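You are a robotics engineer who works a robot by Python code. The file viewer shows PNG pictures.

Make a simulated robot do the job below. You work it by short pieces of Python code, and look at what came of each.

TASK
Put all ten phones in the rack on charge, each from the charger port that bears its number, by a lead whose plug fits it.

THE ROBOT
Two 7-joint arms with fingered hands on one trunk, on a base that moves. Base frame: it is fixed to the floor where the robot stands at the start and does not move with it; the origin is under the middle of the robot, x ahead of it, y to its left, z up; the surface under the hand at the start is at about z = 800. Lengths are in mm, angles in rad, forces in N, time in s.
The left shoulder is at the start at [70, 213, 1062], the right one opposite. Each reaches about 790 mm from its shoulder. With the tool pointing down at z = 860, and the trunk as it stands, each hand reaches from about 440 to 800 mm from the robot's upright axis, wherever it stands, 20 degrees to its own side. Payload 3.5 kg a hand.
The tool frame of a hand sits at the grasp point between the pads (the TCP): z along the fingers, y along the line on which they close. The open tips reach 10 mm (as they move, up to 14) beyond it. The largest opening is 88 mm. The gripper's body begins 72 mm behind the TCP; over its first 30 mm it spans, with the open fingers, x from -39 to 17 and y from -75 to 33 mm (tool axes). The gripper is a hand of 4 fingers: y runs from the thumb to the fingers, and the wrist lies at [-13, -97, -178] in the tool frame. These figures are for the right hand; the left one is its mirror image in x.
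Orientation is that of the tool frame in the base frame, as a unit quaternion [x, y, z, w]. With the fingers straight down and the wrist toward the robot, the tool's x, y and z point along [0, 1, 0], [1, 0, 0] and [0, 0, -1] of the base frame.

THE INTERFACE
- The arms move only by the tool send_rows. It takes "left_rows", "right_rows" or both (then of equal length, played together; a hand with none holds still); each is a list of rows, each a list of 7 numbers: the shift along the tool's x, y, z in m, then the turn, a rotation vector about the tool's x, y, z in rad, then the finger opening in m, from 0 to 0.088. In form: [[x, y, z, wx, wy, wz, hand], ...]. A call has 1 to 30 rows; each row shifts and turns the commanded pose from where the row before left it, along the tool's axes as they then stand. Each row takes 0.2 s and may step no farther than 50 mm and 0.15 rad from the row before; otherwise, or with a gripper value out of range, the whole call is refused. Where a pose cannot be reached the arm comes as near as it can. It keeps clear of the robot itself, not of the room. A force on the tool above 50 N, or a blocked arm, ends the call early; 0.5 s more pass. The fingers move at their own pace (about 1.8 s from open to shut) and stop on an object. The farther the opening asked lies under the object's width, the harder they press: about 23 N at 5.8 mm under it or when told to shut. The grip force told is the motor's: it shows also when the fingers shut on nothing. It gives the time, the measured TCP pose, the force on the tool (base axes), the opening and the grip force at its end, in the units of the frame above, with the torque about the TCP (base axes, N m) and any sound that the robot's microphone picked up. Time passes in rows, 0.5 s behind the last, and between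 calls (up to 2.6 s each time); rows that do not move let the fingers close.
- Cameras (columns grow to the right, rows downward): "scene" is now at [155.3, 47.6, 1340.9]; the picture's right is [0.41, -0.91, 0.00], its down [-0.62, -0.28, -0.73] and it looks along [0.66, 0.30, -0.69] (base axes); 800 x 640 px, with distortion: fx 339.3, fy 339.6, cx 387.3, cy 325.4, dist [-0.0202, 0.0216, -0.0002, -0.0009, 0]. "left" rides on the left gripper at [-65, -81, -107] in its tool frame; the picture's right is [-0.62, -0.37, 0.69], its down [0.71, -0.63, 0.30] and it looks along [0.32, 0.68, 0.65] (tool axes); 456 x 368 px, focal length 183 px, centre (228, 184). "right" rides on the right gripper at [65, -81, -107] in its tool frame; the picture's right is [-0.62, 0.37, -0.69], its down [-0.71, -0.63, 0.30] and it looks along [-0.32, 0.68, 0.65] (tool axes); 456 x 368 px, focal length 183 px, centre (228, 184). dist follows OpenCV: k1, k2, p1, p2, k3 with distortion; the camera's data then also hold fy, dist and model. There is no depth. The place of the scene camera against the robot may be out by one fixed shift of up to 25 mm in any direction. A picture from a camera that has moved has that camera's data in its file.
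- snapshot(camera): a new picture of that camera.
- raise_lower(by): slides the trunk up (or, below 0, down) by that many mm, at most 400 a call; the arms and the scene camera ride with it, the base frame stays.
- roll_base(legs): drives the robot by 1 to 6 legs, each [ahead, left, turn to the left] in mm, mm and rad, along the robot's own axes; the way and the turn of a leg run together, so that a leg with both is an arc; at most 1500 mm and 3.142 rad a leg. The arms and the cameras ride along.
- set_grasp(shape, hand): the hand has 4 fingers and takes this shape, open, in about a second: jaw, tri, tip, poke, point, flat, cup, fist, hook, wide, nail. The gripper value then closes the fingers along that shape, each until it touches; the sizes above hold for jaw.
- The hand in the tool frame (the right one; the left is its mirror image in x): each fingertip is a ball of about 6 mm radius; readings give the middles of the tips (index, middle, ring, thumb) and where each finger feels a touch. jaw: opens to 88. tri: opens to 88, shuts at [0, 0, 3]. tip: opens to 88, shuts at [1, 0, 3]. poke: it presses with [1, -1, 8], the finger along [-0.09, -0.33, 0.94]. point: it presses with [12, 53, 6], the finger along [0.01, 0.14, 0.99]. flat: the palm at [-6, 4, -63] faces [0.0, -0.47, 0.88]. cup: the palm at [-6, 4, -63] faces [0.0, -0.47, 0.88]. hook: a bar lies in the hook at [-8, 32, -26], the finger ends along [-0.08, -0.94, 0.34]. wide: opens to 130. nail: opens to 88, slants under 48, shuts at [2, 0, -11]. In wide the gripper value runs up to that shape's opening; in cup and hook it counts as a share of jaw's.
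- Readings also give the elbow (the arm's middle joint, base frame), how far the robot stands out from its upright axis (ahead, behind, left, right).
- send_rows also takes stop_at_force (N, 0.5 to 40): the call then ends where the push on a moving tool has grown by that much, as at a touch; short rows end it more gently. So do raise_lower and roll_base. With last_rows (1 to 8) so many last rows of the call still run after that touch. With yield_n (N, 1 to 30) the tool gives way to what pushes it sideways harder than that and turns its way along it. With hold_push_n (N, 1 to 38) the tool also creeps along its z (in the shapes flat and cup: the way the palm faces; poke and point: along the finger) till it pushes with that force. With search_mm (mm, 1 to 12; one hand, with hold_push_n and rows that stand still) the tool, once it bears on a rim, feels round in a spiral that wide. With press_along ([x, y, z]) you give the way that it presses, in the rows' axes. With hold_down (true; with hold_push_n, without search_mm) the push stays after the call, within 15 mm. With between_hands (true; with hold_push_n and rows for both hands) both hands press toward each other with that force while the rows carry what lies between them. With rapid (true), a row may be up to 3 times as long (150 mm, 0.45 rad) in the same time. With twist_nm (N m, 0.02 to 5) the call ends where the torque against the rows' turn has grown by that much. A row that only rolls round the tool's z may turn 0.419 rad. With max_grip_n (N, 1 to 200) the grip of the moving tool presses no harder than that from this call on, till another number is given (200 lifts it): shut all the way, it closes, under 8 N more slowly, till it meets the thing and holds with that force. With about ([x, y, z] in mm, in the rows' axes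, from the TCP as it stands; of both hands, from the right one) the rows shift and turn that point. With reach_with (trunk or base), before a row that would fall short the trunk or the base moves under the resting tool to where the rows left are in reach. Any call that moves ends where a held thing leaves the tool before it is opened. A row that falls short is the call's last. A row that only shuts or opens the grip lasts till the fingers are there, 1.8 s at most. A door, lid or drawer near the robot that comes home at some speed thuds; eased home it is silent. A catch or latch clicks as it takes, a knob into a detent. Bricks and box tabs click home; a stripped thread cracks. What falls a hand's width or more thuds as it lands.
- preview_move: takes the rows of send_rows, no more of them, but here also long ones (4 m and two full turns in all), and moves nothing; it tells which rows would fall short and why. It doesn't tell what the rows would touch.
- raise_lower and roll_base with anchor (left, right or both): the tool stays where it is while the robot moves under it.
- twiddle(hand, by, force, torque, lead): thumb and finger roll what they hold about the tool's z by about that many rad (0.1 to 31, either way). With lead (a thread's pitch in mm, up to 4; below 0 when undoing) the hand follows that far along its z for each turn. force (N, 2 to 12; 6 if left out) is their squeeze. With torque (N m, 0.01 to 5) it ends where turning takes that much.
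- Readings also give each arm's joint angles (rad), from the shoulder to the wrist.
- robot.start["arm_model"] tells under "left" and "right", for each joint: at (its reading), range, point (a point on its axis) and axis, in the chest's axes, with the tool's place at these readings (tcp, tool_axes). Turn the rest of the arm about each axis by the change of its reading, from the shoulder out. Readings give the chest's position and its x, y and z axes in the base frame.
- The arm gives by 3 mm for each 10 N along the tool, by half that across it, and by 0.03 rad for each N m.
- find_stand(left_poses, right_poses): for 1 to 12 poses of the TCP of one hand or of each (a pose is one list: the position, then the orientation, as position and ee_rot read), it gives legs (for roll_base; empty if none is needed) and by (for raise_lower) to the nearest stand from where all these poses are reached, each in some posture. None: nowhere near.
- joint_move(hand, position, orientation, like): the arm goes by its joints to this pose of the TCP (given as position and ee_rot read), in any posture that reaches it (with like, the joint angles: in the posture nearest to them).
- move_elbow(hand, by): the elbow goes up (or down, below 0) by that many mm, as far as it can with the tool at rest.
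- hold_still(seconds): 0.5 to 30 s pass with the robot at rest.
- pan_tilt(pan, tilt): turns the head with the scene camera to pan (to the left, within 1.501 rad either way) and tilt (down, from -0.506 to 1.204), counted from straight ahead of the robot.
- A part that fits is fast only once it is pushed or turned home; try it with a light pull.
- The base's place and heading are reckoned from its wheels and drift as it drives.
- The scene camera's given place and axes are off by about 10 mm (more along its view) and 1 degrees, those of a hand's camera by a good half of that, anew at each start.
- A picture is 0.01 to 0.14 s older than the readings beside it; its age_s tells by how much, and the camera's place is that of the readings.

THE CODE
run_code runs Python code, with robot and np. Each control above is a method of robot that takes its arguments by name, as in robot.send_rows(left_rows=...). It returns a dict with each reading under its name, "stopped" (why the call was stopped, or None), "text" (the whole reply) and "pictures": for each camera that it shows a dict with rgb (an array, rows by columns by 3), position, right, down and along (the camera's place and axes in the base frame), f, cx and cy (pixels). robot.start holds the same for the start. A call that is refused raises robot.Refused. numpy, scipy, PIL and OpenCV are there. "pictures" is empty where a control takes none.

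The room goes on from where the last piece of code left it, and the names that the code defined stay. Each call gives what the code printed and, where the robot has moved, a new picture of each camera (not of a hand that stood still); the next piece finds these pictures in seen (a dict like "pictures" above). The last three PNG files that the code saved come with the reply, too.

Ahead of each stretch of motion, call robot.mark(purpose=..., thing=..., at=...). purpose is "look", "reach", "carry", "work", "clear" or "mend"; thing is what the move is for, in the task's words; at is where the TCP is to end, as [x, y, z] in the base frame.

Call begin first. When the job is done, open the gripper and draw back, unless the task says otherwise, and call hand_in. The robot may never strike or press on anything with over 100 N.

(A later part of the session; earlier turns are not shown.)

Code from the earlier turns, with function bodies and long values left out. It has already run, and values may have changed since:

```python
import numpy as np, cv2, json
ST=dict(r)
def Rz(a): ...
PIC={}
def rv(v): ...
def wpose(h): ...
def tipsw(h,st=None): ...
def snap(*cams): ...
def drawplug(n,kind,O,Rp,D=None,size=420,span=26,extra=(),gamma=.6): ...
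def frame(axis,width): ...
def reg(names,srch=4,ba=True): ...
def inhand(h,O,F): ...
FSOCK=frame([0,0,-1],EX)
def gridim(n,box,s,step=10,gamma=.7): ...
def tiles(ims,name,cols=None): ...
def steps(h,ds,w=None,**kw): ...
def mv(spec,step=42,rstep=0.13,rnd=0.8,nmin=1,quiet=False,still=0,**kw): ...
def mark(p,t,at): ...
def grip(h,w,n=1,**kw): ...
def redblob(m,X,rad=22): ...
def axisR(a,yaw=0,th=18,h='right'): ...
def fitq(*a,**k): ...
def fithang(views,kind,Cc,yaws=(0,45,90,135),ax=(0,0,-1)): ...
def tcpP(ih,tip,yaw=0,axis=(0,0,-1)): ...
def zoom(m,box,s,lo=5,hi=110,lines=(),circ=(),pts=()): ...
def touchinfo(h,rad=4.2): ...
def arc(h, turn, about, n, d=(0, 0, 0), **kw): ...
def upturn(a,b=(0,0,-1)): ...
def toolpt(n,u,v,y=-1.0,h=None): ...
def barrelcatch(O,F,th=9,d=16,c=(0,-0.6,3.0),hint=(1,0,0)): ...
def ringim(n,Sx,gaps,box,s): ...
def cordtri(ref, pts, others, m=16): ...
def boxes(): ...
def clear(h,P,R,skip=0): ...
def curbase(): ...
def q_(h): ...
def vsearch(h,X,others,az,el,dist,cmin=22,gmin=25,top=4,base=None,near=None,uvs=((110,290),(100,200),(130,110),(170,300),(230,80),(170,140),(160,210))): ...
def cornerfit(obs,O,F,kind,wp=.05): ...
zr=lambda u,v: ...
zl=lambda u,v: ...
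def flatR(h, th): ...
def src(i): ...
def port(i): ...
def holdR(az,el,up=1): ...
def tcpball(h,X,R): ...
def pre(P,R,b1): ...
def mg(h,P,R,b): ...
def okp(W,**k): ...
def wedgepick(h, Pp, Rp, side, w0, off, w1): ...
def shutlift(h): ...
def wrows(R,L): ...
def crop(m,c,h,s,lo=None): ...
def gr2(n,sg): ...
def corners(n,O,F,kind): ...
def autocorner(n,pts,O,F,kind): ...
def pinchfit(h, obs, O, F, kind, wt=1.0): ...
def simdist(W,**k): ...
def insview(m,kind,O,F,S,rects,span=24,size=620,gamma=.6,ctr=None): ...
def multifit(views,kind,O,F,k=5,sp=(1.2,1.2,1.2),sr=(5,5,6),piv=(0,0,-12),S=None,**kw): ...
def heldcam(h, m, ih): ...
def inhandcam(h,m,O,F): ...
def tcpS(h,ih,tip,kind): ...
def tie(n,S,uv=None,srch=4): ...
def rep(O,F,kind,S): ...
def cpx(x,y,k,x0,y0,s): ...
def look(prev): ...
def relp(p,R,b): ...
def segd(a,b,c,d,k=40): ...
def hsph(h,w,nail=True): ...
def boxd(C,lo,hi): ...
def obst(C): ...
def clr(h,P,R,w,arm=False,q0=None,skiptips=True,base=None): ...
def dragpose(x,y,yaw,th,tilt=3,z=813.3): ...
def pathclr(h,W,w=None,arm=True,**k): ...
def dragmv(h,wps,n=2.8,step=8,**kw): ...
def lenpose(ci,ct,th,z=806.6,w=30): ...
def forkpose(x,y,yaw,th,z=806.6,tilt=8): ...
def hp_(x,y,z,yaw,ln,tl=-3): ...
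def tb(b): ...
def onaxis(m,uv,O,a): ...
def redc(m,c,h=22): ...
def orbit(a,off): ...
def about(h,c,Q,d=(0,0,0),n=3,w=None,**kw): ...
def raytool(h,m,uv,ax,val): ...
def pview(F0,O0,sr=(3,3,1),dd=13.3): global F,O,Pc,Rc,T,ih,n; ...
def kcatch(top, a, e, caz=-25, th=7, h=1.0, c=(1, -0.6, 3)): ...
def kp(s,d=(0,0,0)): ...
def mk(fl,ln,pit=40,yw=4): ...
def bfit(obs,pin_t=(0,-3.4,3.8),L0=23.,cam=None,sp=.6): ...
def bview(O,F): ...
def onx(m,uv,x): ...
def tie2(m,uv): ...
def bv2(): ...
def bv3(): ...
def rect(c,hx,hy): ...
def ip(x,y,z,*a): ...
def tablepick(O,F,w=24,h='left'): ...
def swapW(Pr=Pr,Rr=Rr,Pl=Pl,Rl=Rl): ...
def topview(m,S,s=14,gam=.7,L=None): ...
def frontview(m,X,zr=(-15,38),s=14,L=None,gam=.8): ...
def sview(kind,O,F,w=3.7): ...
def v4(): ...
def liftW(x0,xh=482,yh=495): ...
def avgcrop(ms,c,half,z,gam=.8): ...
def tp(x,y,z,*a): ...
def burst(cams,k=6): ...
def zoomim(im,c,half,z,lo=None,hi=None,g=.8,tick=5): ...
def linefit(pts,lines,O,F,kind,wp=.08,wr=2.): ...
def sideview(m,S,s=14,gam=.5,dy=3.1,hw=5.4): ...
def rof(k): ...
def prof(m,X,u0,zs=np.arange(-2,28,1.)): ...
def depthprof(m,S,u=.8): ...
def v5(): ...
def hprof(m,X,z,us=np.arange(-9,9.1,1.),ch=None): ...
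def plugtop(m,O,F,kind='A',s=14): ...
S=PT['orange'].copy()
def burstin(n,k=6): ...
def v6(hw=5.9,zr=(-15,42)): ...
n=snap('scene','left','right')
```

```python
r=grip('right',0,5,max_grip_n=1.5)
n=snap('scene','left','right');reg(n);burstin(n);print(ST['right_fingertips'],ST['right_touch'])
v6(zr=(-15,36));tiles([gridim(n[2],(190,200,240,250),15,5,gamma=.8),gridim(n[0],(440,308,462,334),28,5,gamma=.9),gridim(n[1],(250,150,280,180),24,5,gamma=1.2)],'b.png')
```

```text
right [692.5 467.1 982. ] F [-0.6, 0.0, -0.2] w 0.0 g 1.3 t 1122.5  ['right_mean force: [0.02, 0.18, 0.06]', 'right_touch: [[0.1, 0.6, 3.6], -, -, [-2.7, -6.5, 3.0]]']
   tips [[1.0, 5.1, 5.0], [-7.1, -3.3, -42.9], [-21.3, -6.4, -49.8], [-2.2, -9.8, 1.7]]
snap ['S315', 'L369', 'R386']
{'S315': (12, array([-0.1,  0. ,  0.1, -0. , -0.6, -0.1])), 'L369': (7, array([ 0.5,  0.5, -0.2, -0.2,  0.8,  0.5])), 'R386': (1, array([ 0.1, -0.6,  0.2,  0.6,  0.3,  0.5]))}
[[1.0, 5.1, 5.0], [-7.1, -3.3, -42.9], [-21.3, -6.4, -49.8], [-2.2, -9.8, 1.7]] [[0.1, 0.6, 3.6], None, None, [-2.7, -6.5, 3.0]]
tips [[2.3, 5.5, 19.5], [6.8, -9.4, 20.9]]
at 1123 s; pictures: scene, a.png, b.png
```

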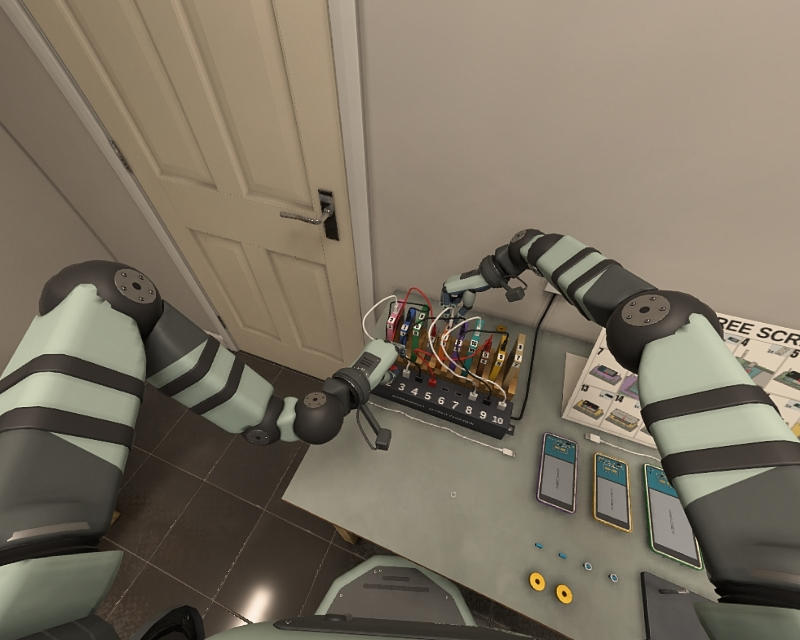

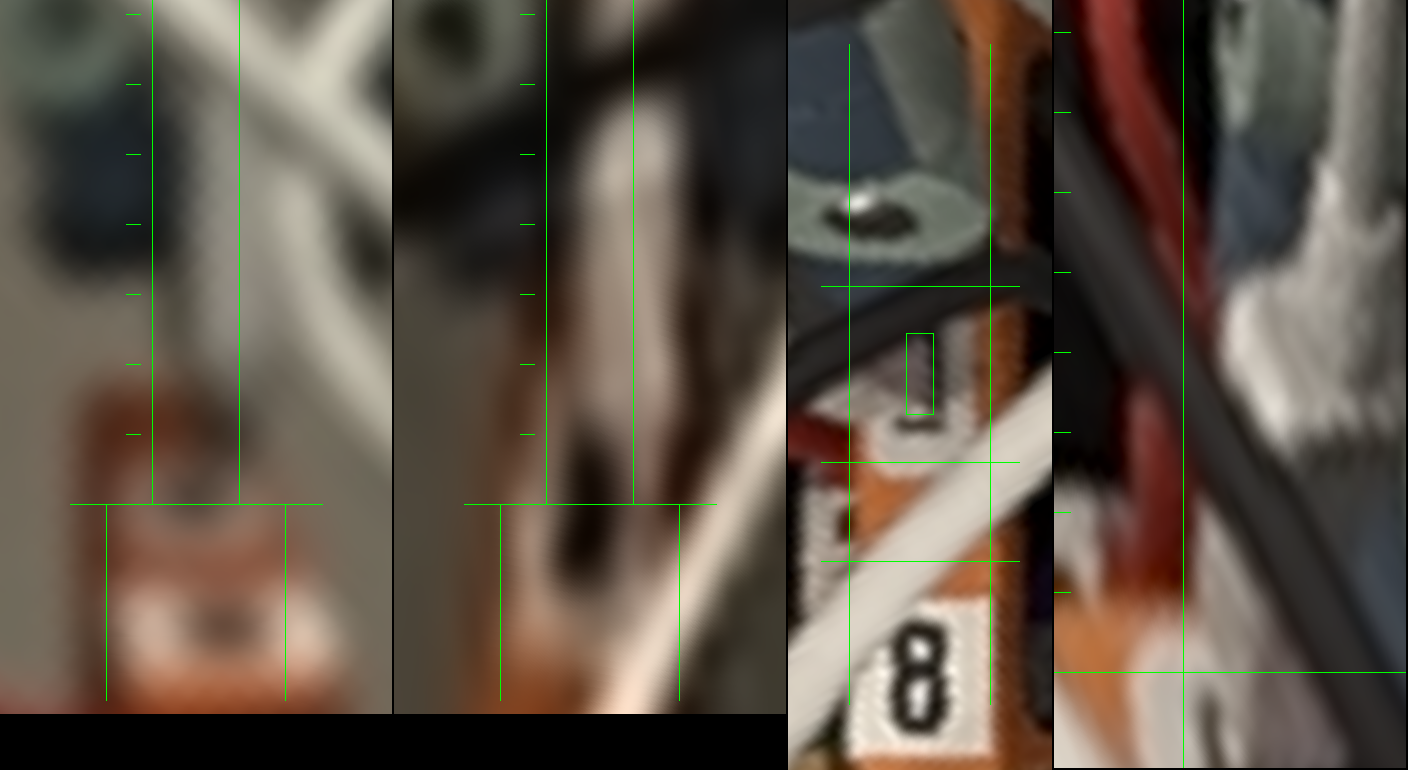

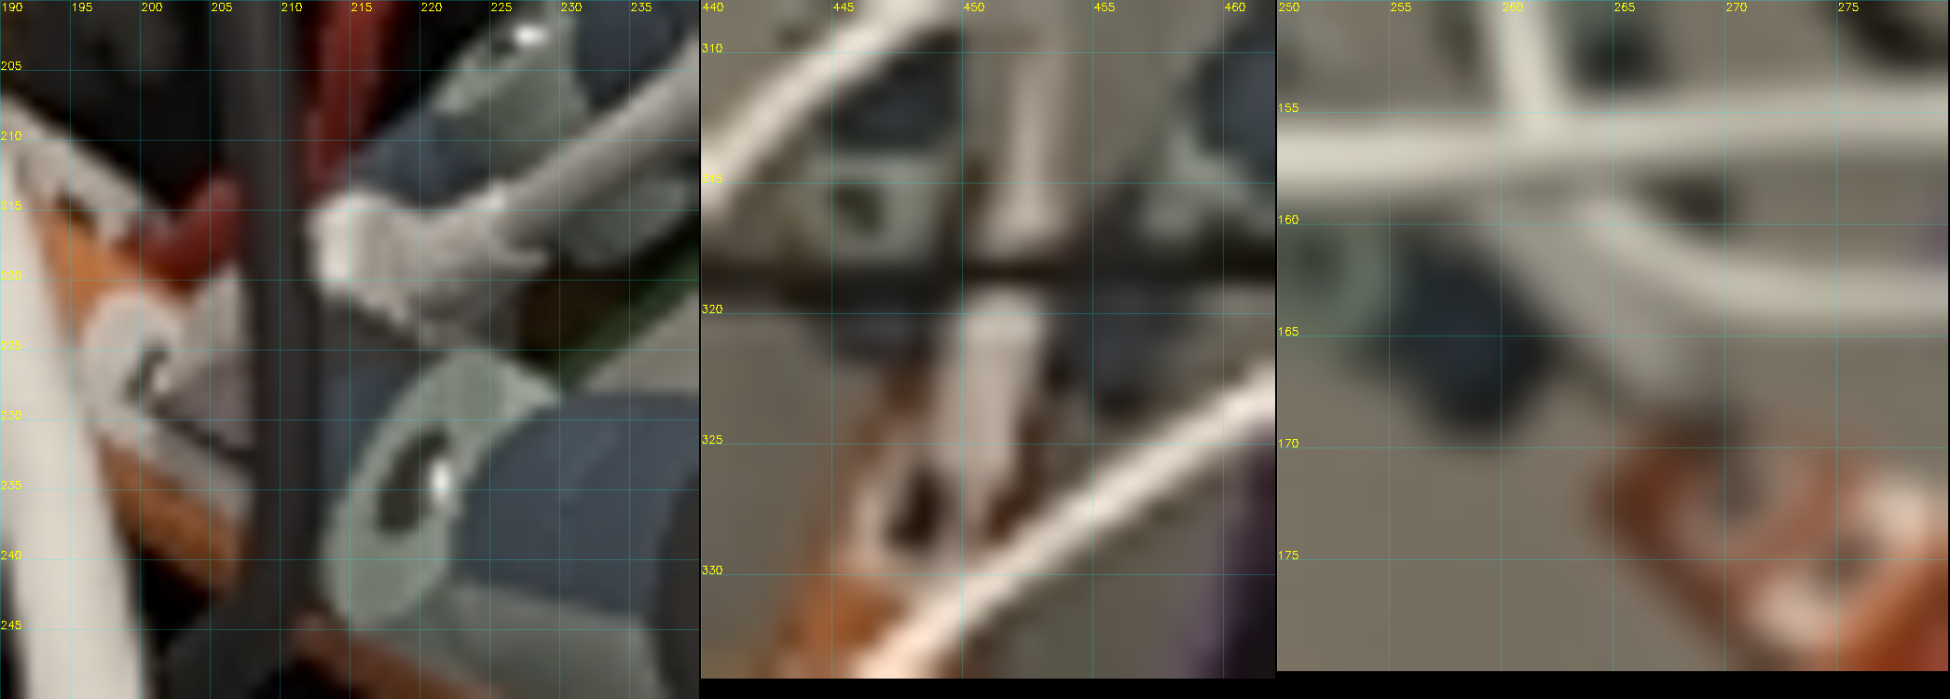

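```python
P,R=wpose('right');T=tipsw('right')[[0,3]];c_=T.mean(0)
F0=frame([0,0,-1],Rz(13)@FSOCK[:,0]);O0=c_+[-2,0,-12]
print(corners(n[2],O0,F0,'C'));print(corners(n[0],O0,F0,'C'));print(corners(n[1],O0,F0,'C'))
k_=autocorner(n[2],[((215,214),1),((212.5,220.7),1),((203.3,223),0),((201,229),0)],O0,F0,'C')
tiles([drawplug(m,'C',O0,F0,size=350,span=22,gamma=1.) for m in n],'a.png')
```

```text
{(1, 1, 1): [226.7, 226.5], (1, 1, 0): [215.5, 235.5], (1, -1, 1): [228.0, 219.6], (1, -1, 0): [217.0, 228.9], (-1, 1, 1): [213.0, 220.6], (-1, 1, 0): [202.8, 230.3], (-1, -1, 1): [214.7, 213.7], (-1, -1, 0): [204.6, 223.7]}
{(1, 1, 1): [453.1, 316.6], (1, 1, 0): [451.8, 322.5], (1, -1, 1): [450.1, 316.2], (1, -1, 0): [448.9, 322.2], (-1, 1, 1): [452.9, 320.8], (-1, 1, 0): [451.6, 326.8], (-1, -1, 1): [449.9, 320.5], (-1, -1, 0): [448.7, 326.5]}
{(1, 1, 1): [259.4, 158.5], (1, 1, 0): [267.6, 166.7], (1, -1, 1): [257.0, 161.2], (1, -1, 0): [265.2, 169.4], (-1, 1, 1): [262.1, 157.7], (-1, 1, 0): [270.6, 166.3], (-1, -1, 1): [259.5, 160.6], (-1, -1, 0): [268.1, 169.1]}
[(-1, -1, 1), (-1, 1, 1), (-1, -1, 0), (-1, 1, 0)]
at 1123 s; pictures: a.png
```

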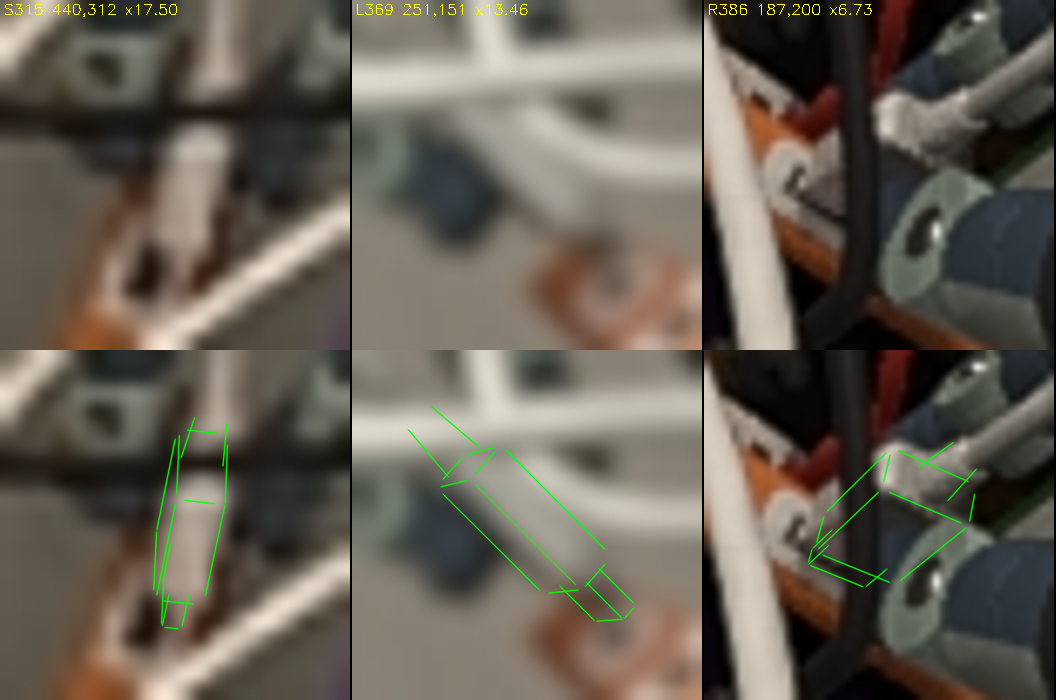

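```python
pts=[(m,c,uv) for m,c,uv in k_]+[(n[0],(-1,1,1),(452.9,320.9)),(n[0],(-1,-1,1),(449.9,320.6)),(n[0],(-1,1,0),(451.6,326.7)),(n[0],(-1,-1,0),(448.9,326.4)),(n[1],(-1,-1,0),(267.2,168.3))]
lines=[(n[2],(-1,1,1),(1,1,1),(220,224.2)),(n[2],(-1,1,0),(1,1,0),(207.5,232.3))]
O2,F2=linefit(pts,lines,O0,F0,'C',wp=.2,wr=3);rep(O2,F2,'C',S);ih=inhand('right',O2,F2);print('pinch rel plug',(F2.T@(c_-O2)).round(1))
tiles([drawplug(m,'C',O2,F2,size=350,span=22,gamma=1.) for m in n],'a.png')
```

```text
res [-0.2  0.2  0.2 -0.5  0.2  0.1  0.3 -0.2  0.2 -0.1  0.6 -0.3 -0.1  0.5  0.   0.3  0.9  0.1 -0.1  0.2]
tip [ 0.35 -2.78  2.33] tilt [-3.8  0.9] yaw 8.8
in hand right [-0.49 -3.75 15.29] axis [-0.24 -0.03  0.97] width [-0.96  0.15 -0.24]
pinch rel plug [  3.1  -0.6 -11.6]
at 1123 s; pictures: a.png
```

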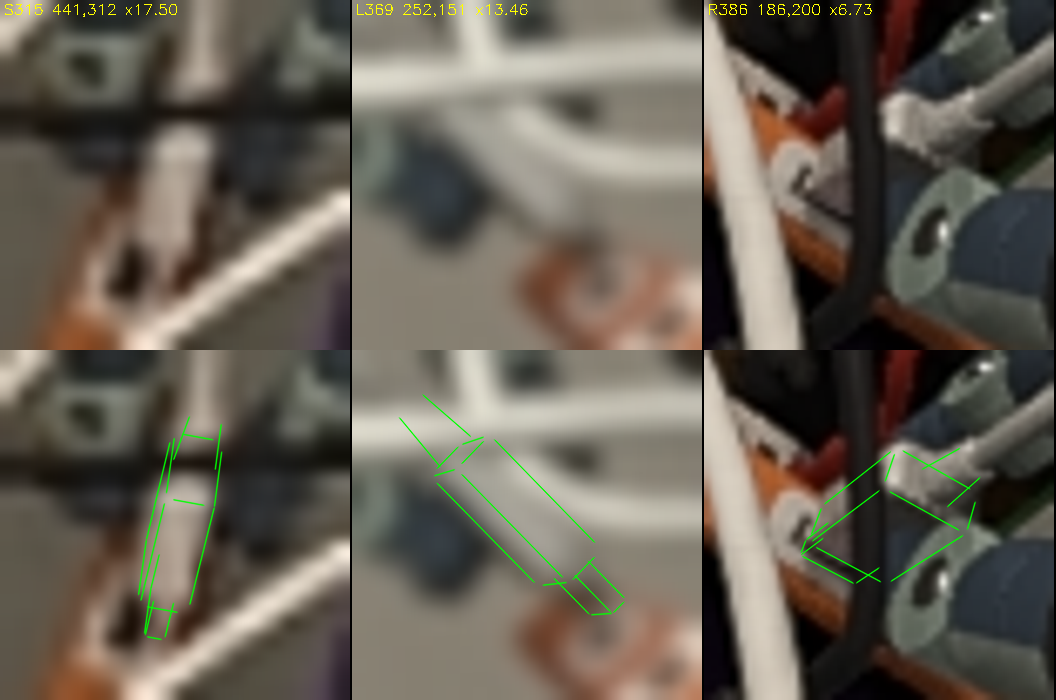

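```python
tip=O2+6.5*F2[:,2];ihc=inhandcam('right',n[2],O2,F2);d=S+[-.2,0,2.6]-tip
t_=upturn(F2[:,2])+[0,0,-9.5]
P,R=wpose('right');Q=rv(np.radians(t_));Pn=tip+d+Q@(P-tip)
mark('work','phone plug into phone 8',Pn-[0,0,9])
r=mv({'right':[(Pn,Q@R,0)]},step=2.5,rstep=.06,nmin=3,still=1,max_grip_n=2.5)
n=snap('scene','left','right');reg(n);burstin(n);print(ST['right_fingertips'])
O,F=heldcam('right',n[2],ihc);rep(O,F,'C',S)
v6(zr=(-15,36));tiles([drawplug(m,'C',O,F,size=350,span=22,gamma=1.) for m in n]+[gridim(n[2],(190,200,240,250),14,5,gamma=.8)],'b.png')
```

```text
right [691.1 469.5 982.7] F [0.5, -0.2, 0.2] w 1.4 g 2.5 t 1124.1  ['right_touch: [[1.8, 1.0, 2.6], -, -, [-2.8, -6.3, 2.4]]']
   err [ 0.1 -0.1  0.5] [-0.1  0.4 -0. ] q [1.7, 0.3, 0.8, 0.9, 0.2, -0.8, -1.4]
snap ['S316', 'L370', 'R387']
{'S316': (12, array([-0.1,  0. ,  0.1,  0. , -0.6, -0.1])), 'L370': (7, array([ 0.6,  0.4, -0.2, -0.1,  0.8,  0.5])), 'R387': (0, array([0., 0., 0., 0., 0., 0.]))}
[[1.0, 5.1, 5.0], [-6.9, -3.5, -44.1], [-21.3, -6.4, -49.8], [-3.0, -10.2, 2.7]]
tip [-0.06 -0.34  2.57] tilt [-0.4  0.3] yaw -0.8
tips [[2.1, 8.5, 20.0], [4.4, -7.3, 20.6]]
at 1124 s; pictures: scene, right, a.png, b.png
```

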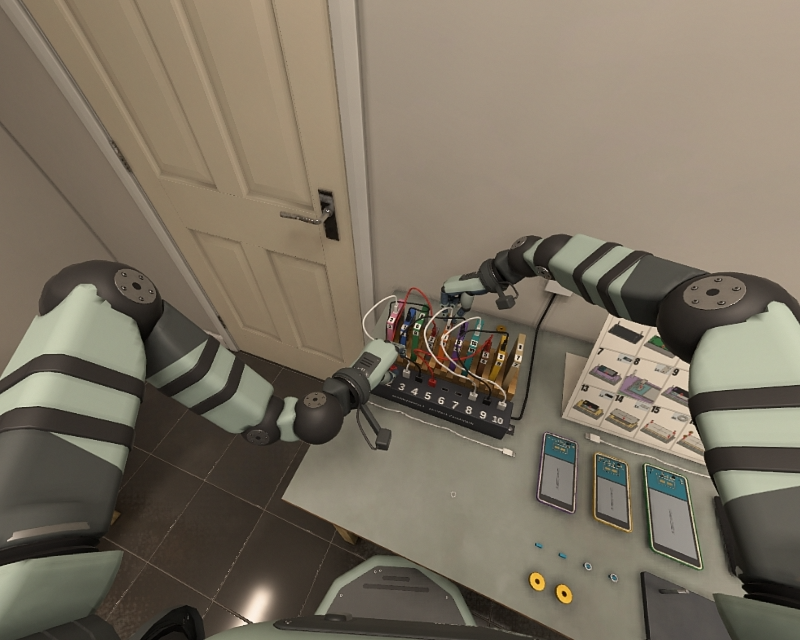

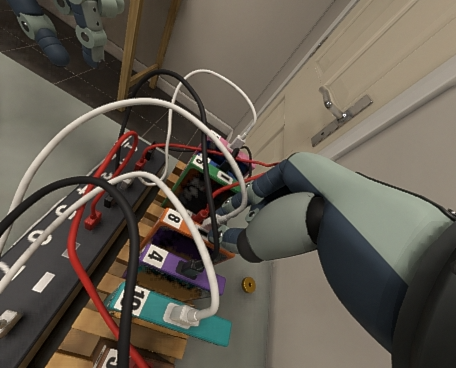

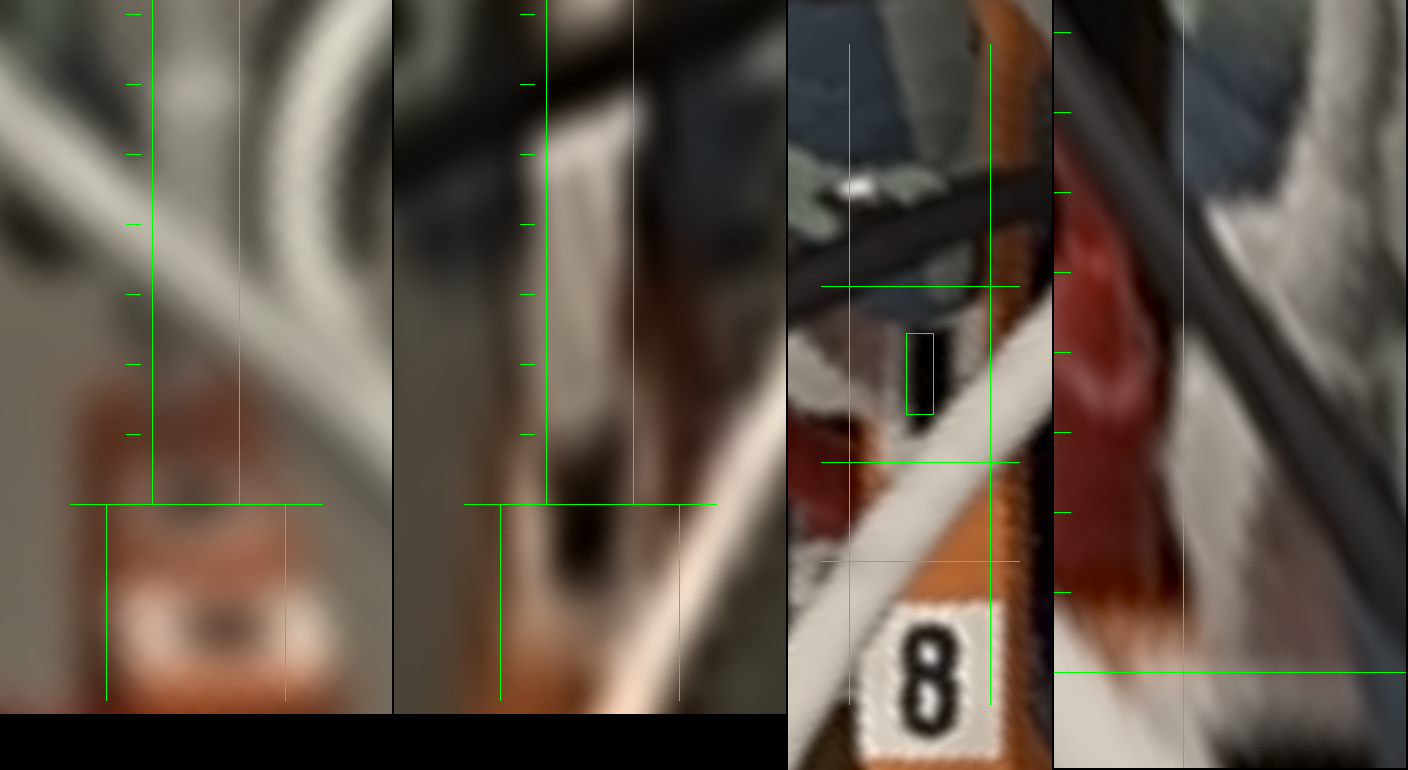

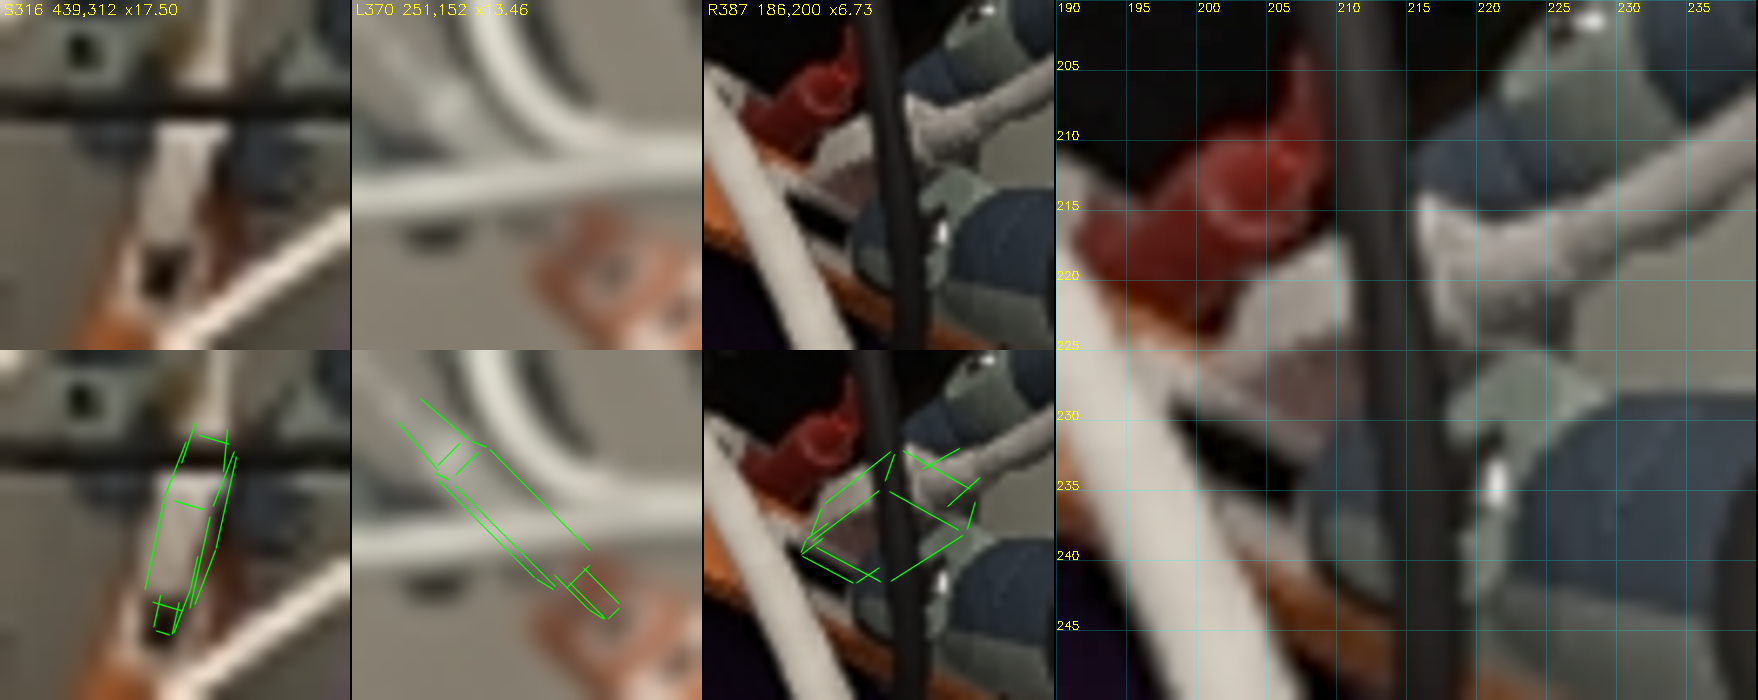

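```python
def nudge(m,d): PIC[m]['t']=PIC[m]['t']+np.array(d,float)
nudge(n[2],[.1,.85,0])
pts=[(n[2],(-1,-1,0),(203,220.6)),(n[2],(-1,1,0),(200.6,226)),(n[0],(-1,1,1),(451.6,320.2)),(n[0],(-1,-1,1),(448.4,319.7)),(n[0],(-1,1,0),(449.9,326.1)),(n[0],(-1,-1,0),(447.2,325.8))]
lines=[(n[2],(-1,1,0),(1,1,0),(208.5,232)),(n[2],(-1,-1,0),(-1,-1,1),(209.5,217)),(n[2],(-1,1,0),(-1,1,1),(210.5,223)),(n[2],(-1,1,1),(1,1,1),(221.5,224.5)),(n[2],(-1,-1,1),(1,-1,1),(218.5,214.7))]
pts+=[(n[1],('p',-5.2,0,-19.3),(258.3,159))]
print(corners(n[0],O,F,'C'),F[:,0])
O2,F2=linefit(pts,lines,O,F,'C',wp=.15,wr=1.5);rep(O2,F2,'C',S);c_=tipsw('right')[[0,3]].mean(0);print('pinch rel plug',(F2.T@(c_-O2)).round(1))
tiles([drawplug(m,'C',O2,F2,size=400,span=20,gamma=1.) for m in n]+[topview(n[2],S,11,gam=.9)],'a.png')
```

```text
{(1, 1, 1): [452.7, 317.3], (1, 1, 0): [451.4, 323.3], (1, -1, 1): [449.8, 316.4], (1, -1, 0): [448.6, 322.5], (-1, 1, 1): [451.2, 321.3], (-1, 1, 0): [449.9, 327.3], (-1, -1, 1): [448.3, 320.4], (-1, -1, 0): [447.0, 326.4]} [ 1.    0.01 -0.01]
res [-0.1  0.1 -0.   0.5 -0.2 -0.3  0.5 -0.6 -0.5  0.7 -0.3  0.2 -0.3 -0.1  0.4 -0.5  0.7 -0.1 -0.2]
tip [-3.17  0.43  5.22] tilt [-8.8  2.2] yaw -0.2
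pinch rel plug [ 4.  -0.7 -9.4]
at 1124 s; pictures: a.png
```

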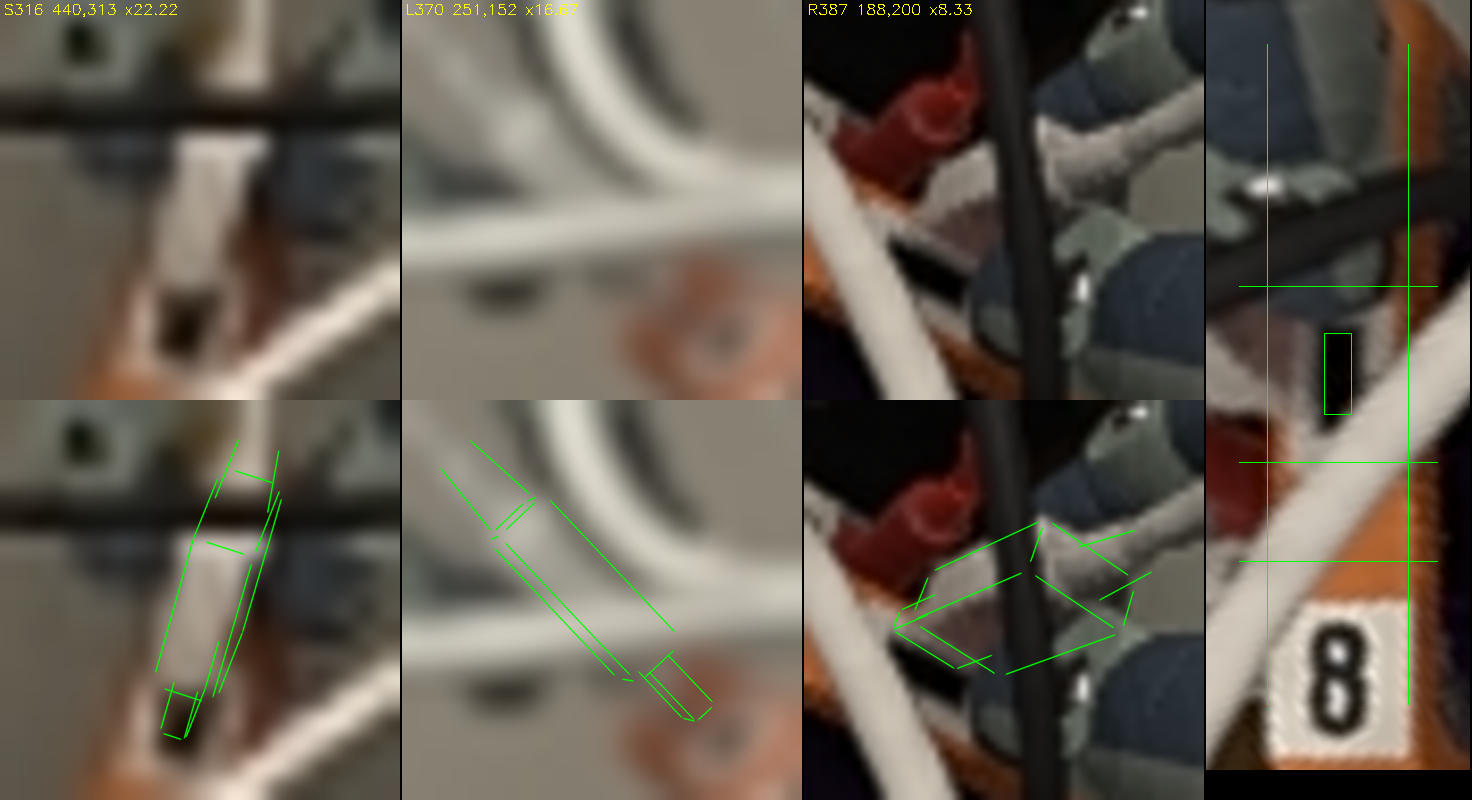

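```python
ihc=inhandcam('right',n[2],O2,F2)
r=steps('right',[[1.7,-.3,-1.2],[1.5,-.2,-1.3],[0,0,0]],max_grip_n=3.5)
n=snap('scene','left','right');reg(n);burstin(n,5);print(ST['right_fingertips'])
O,F=heldcam('right',n[2],ihc);rep(O,F,'C',S)
v6(zr=(-15,36));tiles([drawplug(m,'C',O,F,size=350,span=20,gamma=1.) for m in n]+[gridim(n[2],(190,200,240,250),14,5,gamma=.8)],'b.png')
```

```text
right [694.9 469.8 981.1] F [-0.1, 0.4, 0.3] w 0.9 g 3.4 t 1124.8  ['right_touch: [[1.2, 0.4, 3.1], -, -, [-3.4, -4.0, 3.6]]']
   moved [ 3.67 -0.13 -1.55]
snap ['S317', 'L371', 'R388']
{'S317': (12, array([-0.1,  0. ,  0. , -0.1, -0.6, -0.1])), 'L371': (7, array([ 0.6,  0.5, -0.1, -0.2,  0.8,  0.4])), 'R388': (0, array([0., 0., 0., 0., 0., 0.]))}
[[2.2, 4.9, 4.2], [-7.3, -3.1, -44.8], [-20.7, -4.8, -51.2], [-4.1, -10.0, 2.8]]
tip [0.63 0.13 3.34] tilt [-8.6  2.1] yaw -0.3
tips [[5.0, 9.0, 19.2], [9.3, -6.6, 18.4]]
at 1125 s; pictures: scene, right, a.png, b.png
```

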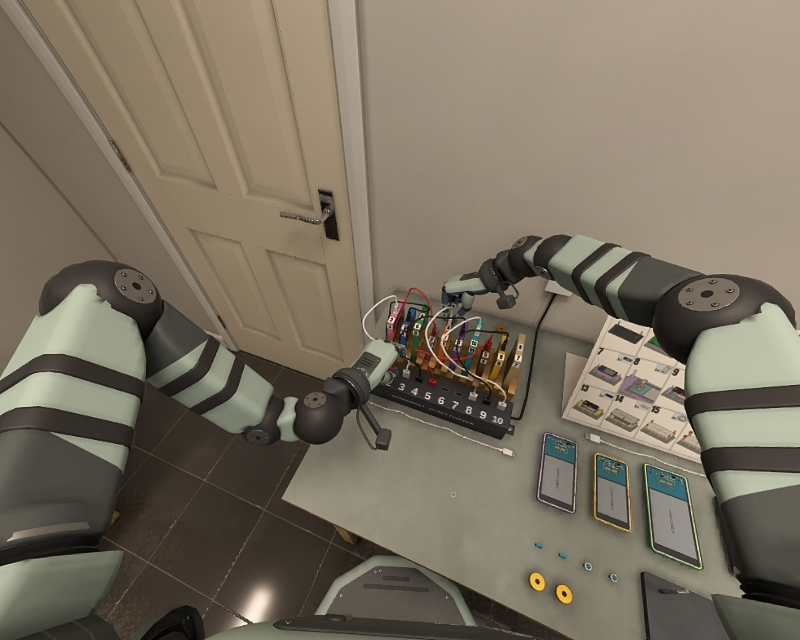

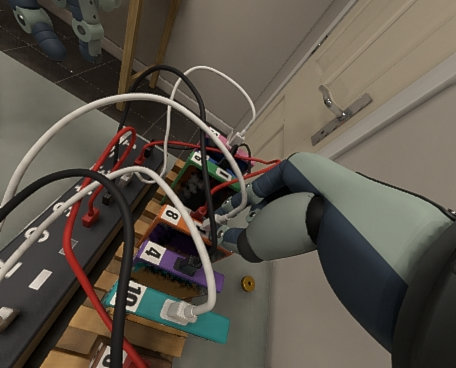

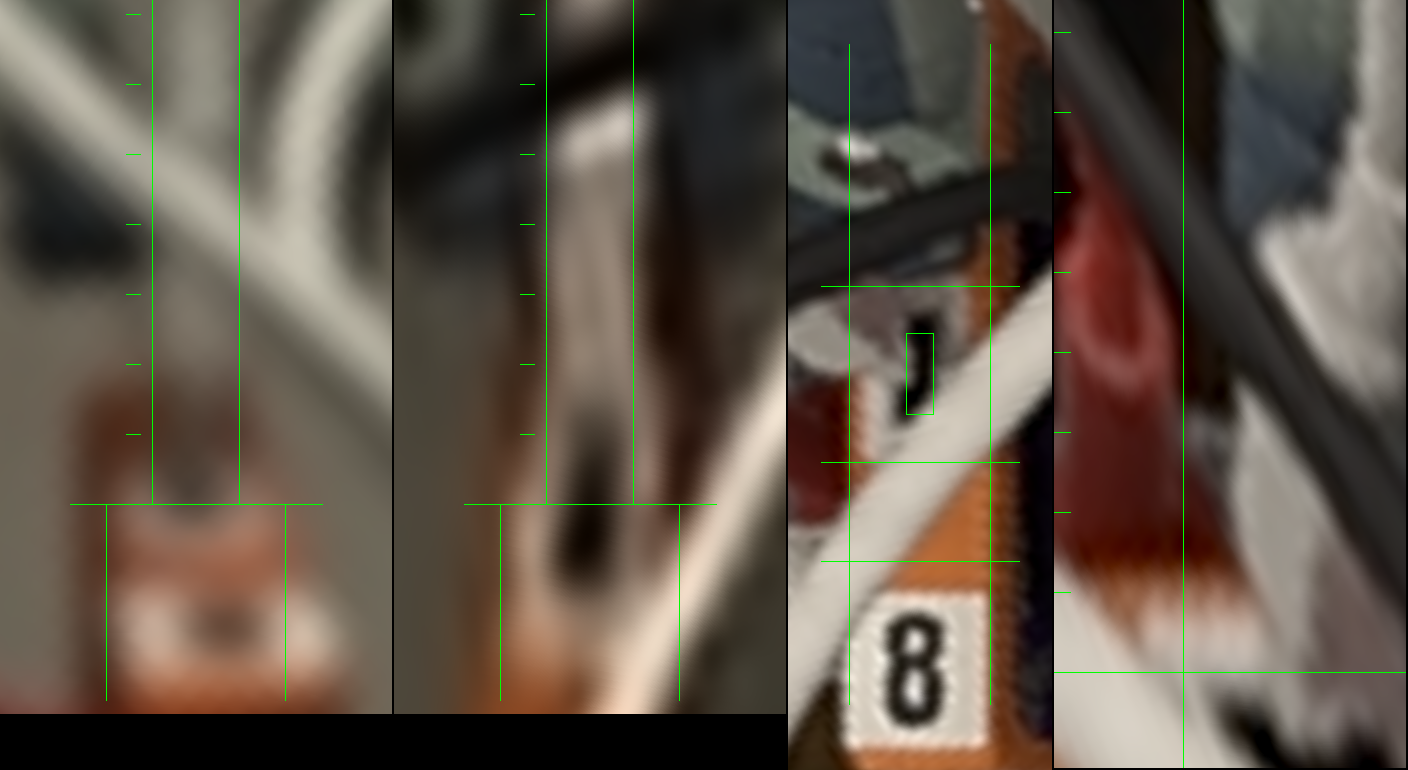

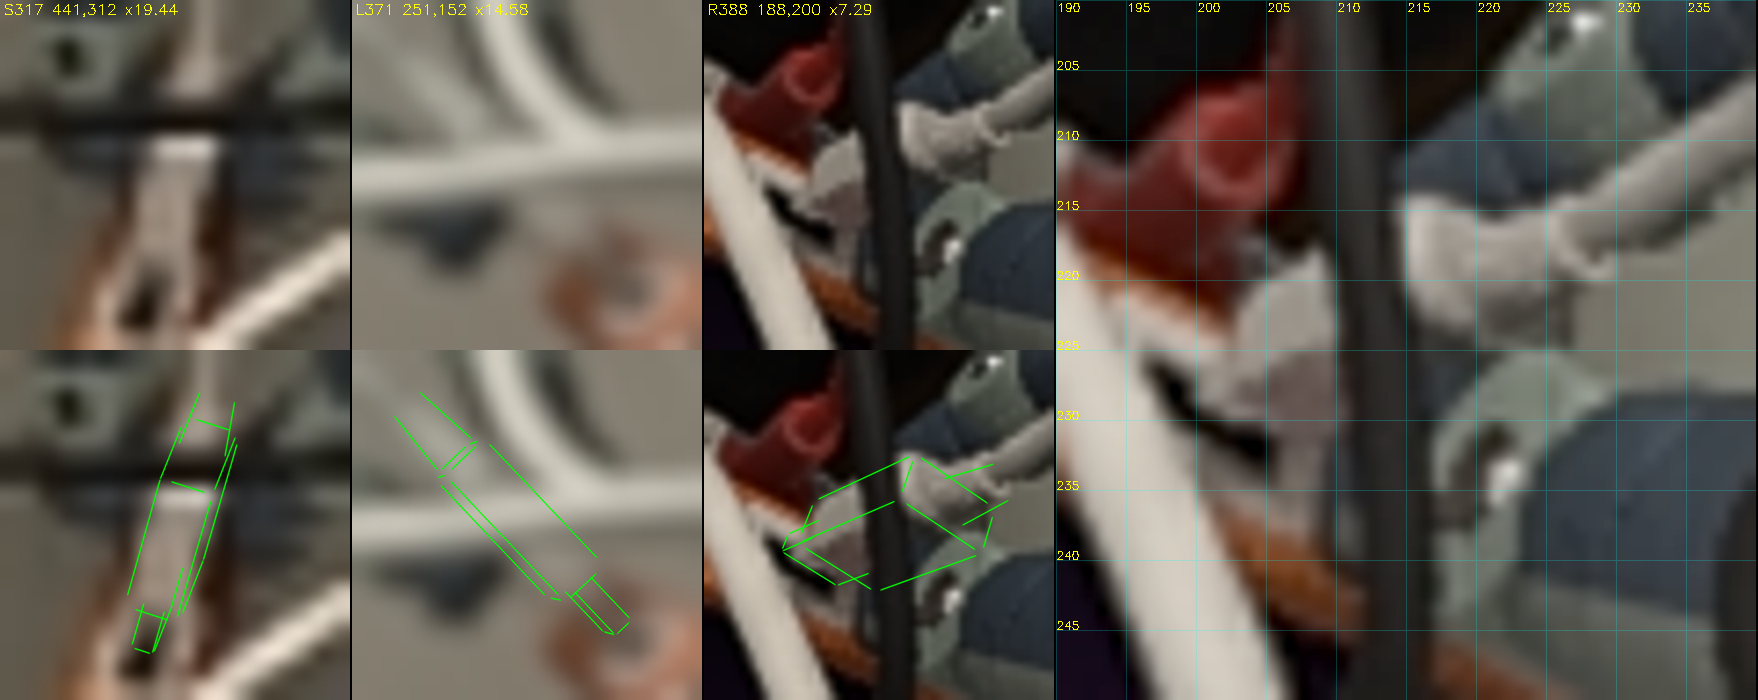

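```python
import inspect
v6()
```

```text
tips [[5.0, 9.0, 19.2], [9.3, -6.6, 18.4]]
at 1125 s; pictures: a.png
```

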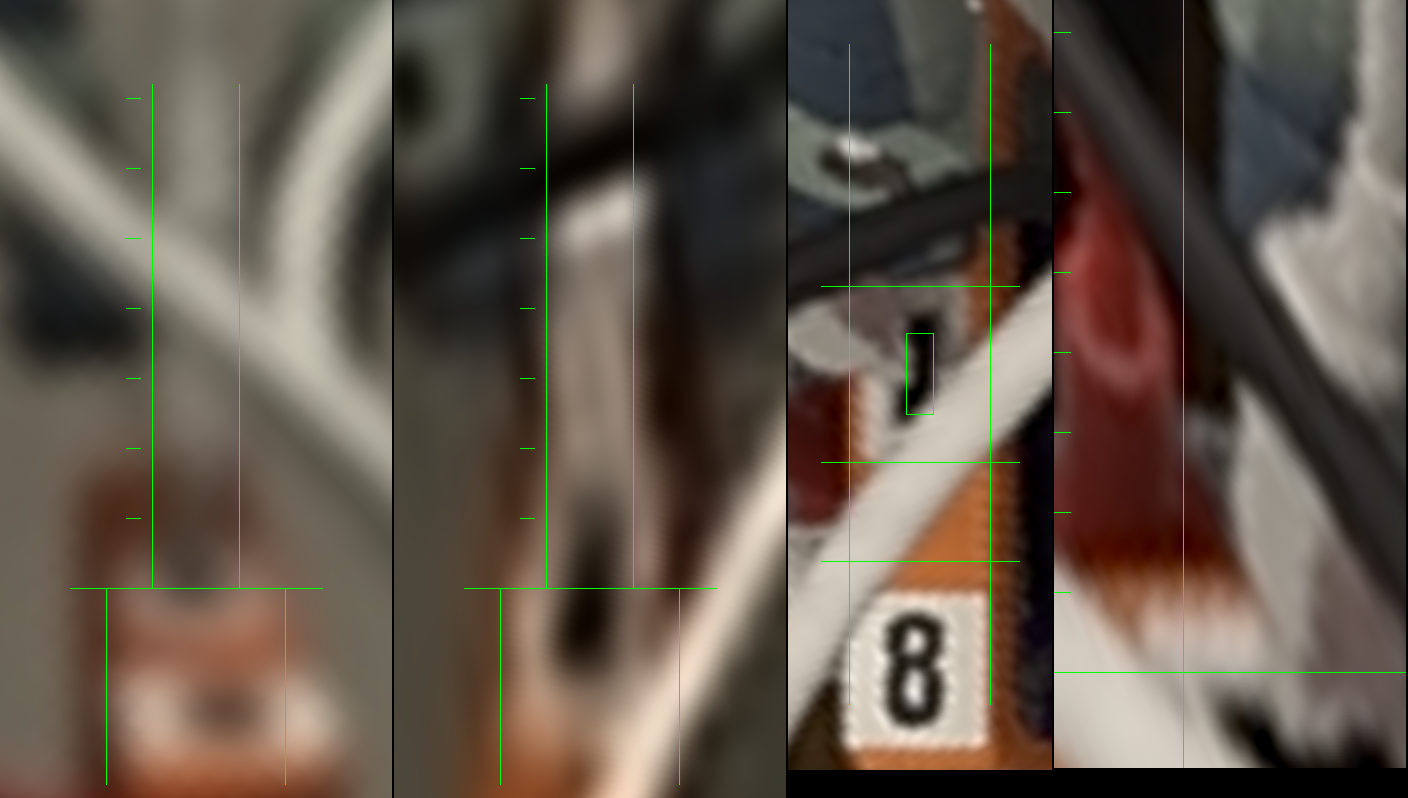

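```python
import sys
fr=sys._getframe().f_code.co_filename;print(fr)
tiles([cv2.resize(PIC[n[1]]['p']['rgb'],None,fx=2,fy=2,interpolation=cv2.INTER_CUBIC),cv2.resize(PIC[n[2]]['p']['rgb'],None,fx=2,fy=2,interpolation=cv2.INTER_CUBIC)],'a.png')
tiles([gridim(n[2],(180,190,245,250),14,5,gamma=.7)],'b.png')
```

```text
code683
at 1125 s; pictures: a.png, b.png
```

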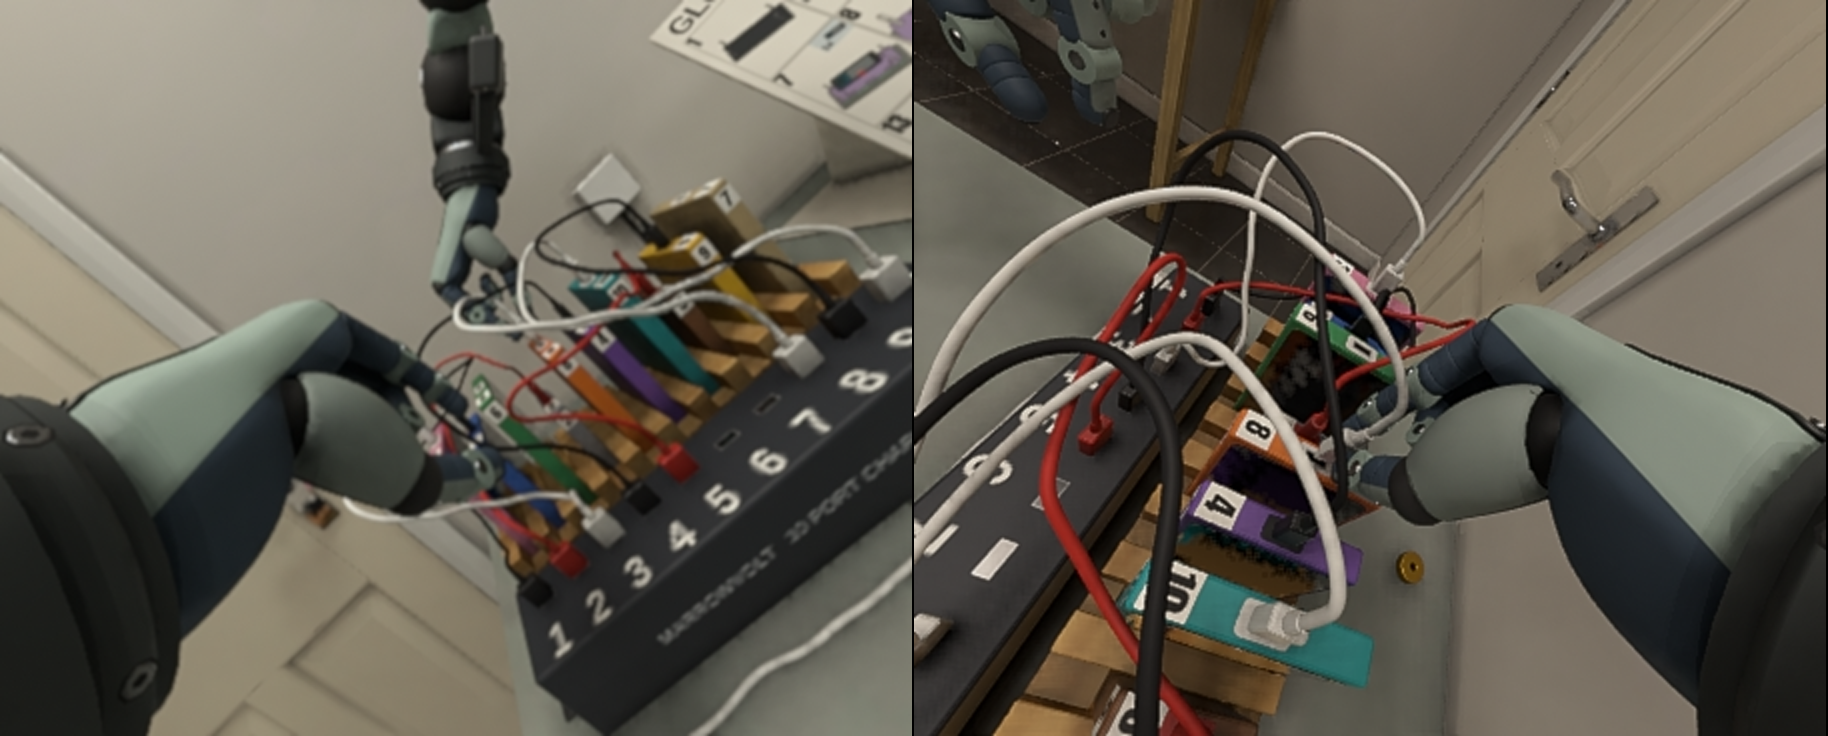

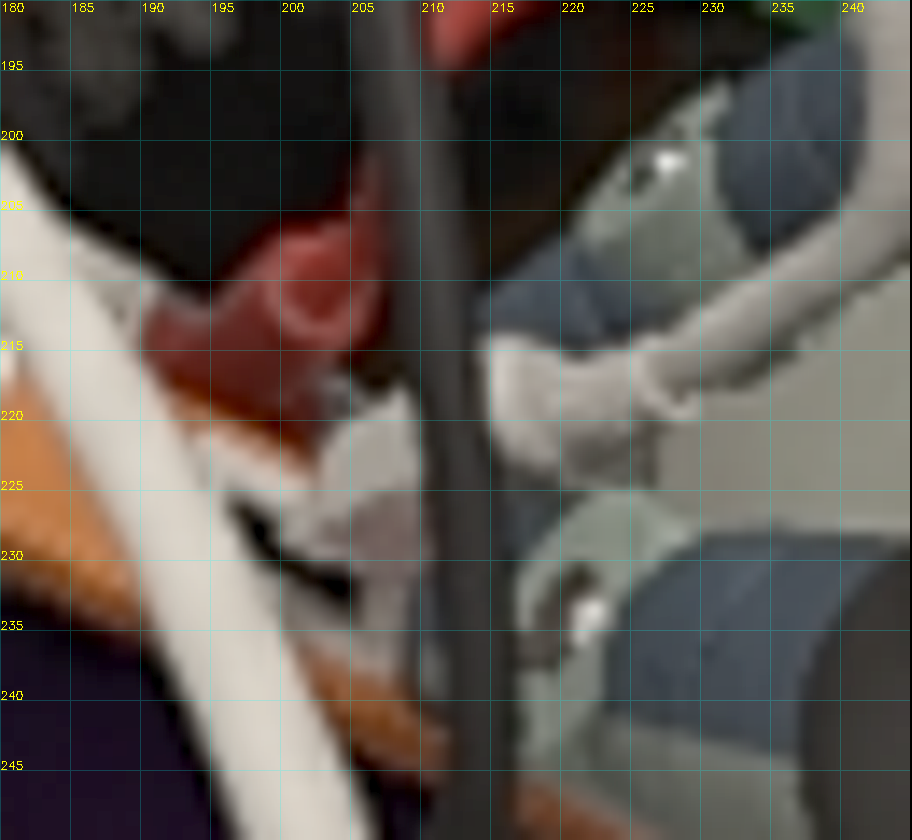

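```python
nudge(n[2],[-.6,-.25,0])
print(corners(n[2],O,F,'C'));print(corners(n[0],O,F,'C'));print(corners(n[1],O,F,'C'))
tiles([gridim(n[0],(438,308,462,336),28,5,gamma=.9),gridim(n[1],(248,148,282,182),24,5,gamma=1.3)],'b.png')
tiles([drawplug(m,'C',O,F,size=400,span=20,gamma=1.) for m in n],'a.png')
```

```text
{(1, 1, 1): [227.3, 228.5], (1, 1, 0): [212.2, 233.9], (1, -1, 1): [229.3, 221.5], (1, -1, 0): [214.4, 227.3], (-1, 1, 1): [215.3, 220.6], (-1, 1, 0): [200.8, 226.8], (-1, -1, 1): [217.7, 213.5], (-1, -1, 0): [203.4, 220.2]}
{(1, 1, 1): [453.4, 316.0], (1, 1, 0): [451.4, 322.8], (1, -1, 1): [450.6, 315.1], (1, -1, 0): [448.6, 321.9], (-1, 1, 1): [452.1, 319.5], (-1, 1, 0): [450.1, 326.3], (-1, -1, 1): [449.2, 318.5], (-1, -1, 0): [447.3, 325.4]}
{(1, 1, 1): [259.3, 158.1], (1, 1, 0): [267.4, 166.7], (1, -1, 1): [256.5, 160.7], (1, -1, 0): [264.6, 169.3], (-1, 1, 1): [259.9, 157.8], (-1, 1, 0): [268.4, 166.8], (-1, -1, 1): [257.0, 160.6], (-1, -1, 0): [265.5, 169.5]}
at 1125 s; pictures: b.png, a.png
```

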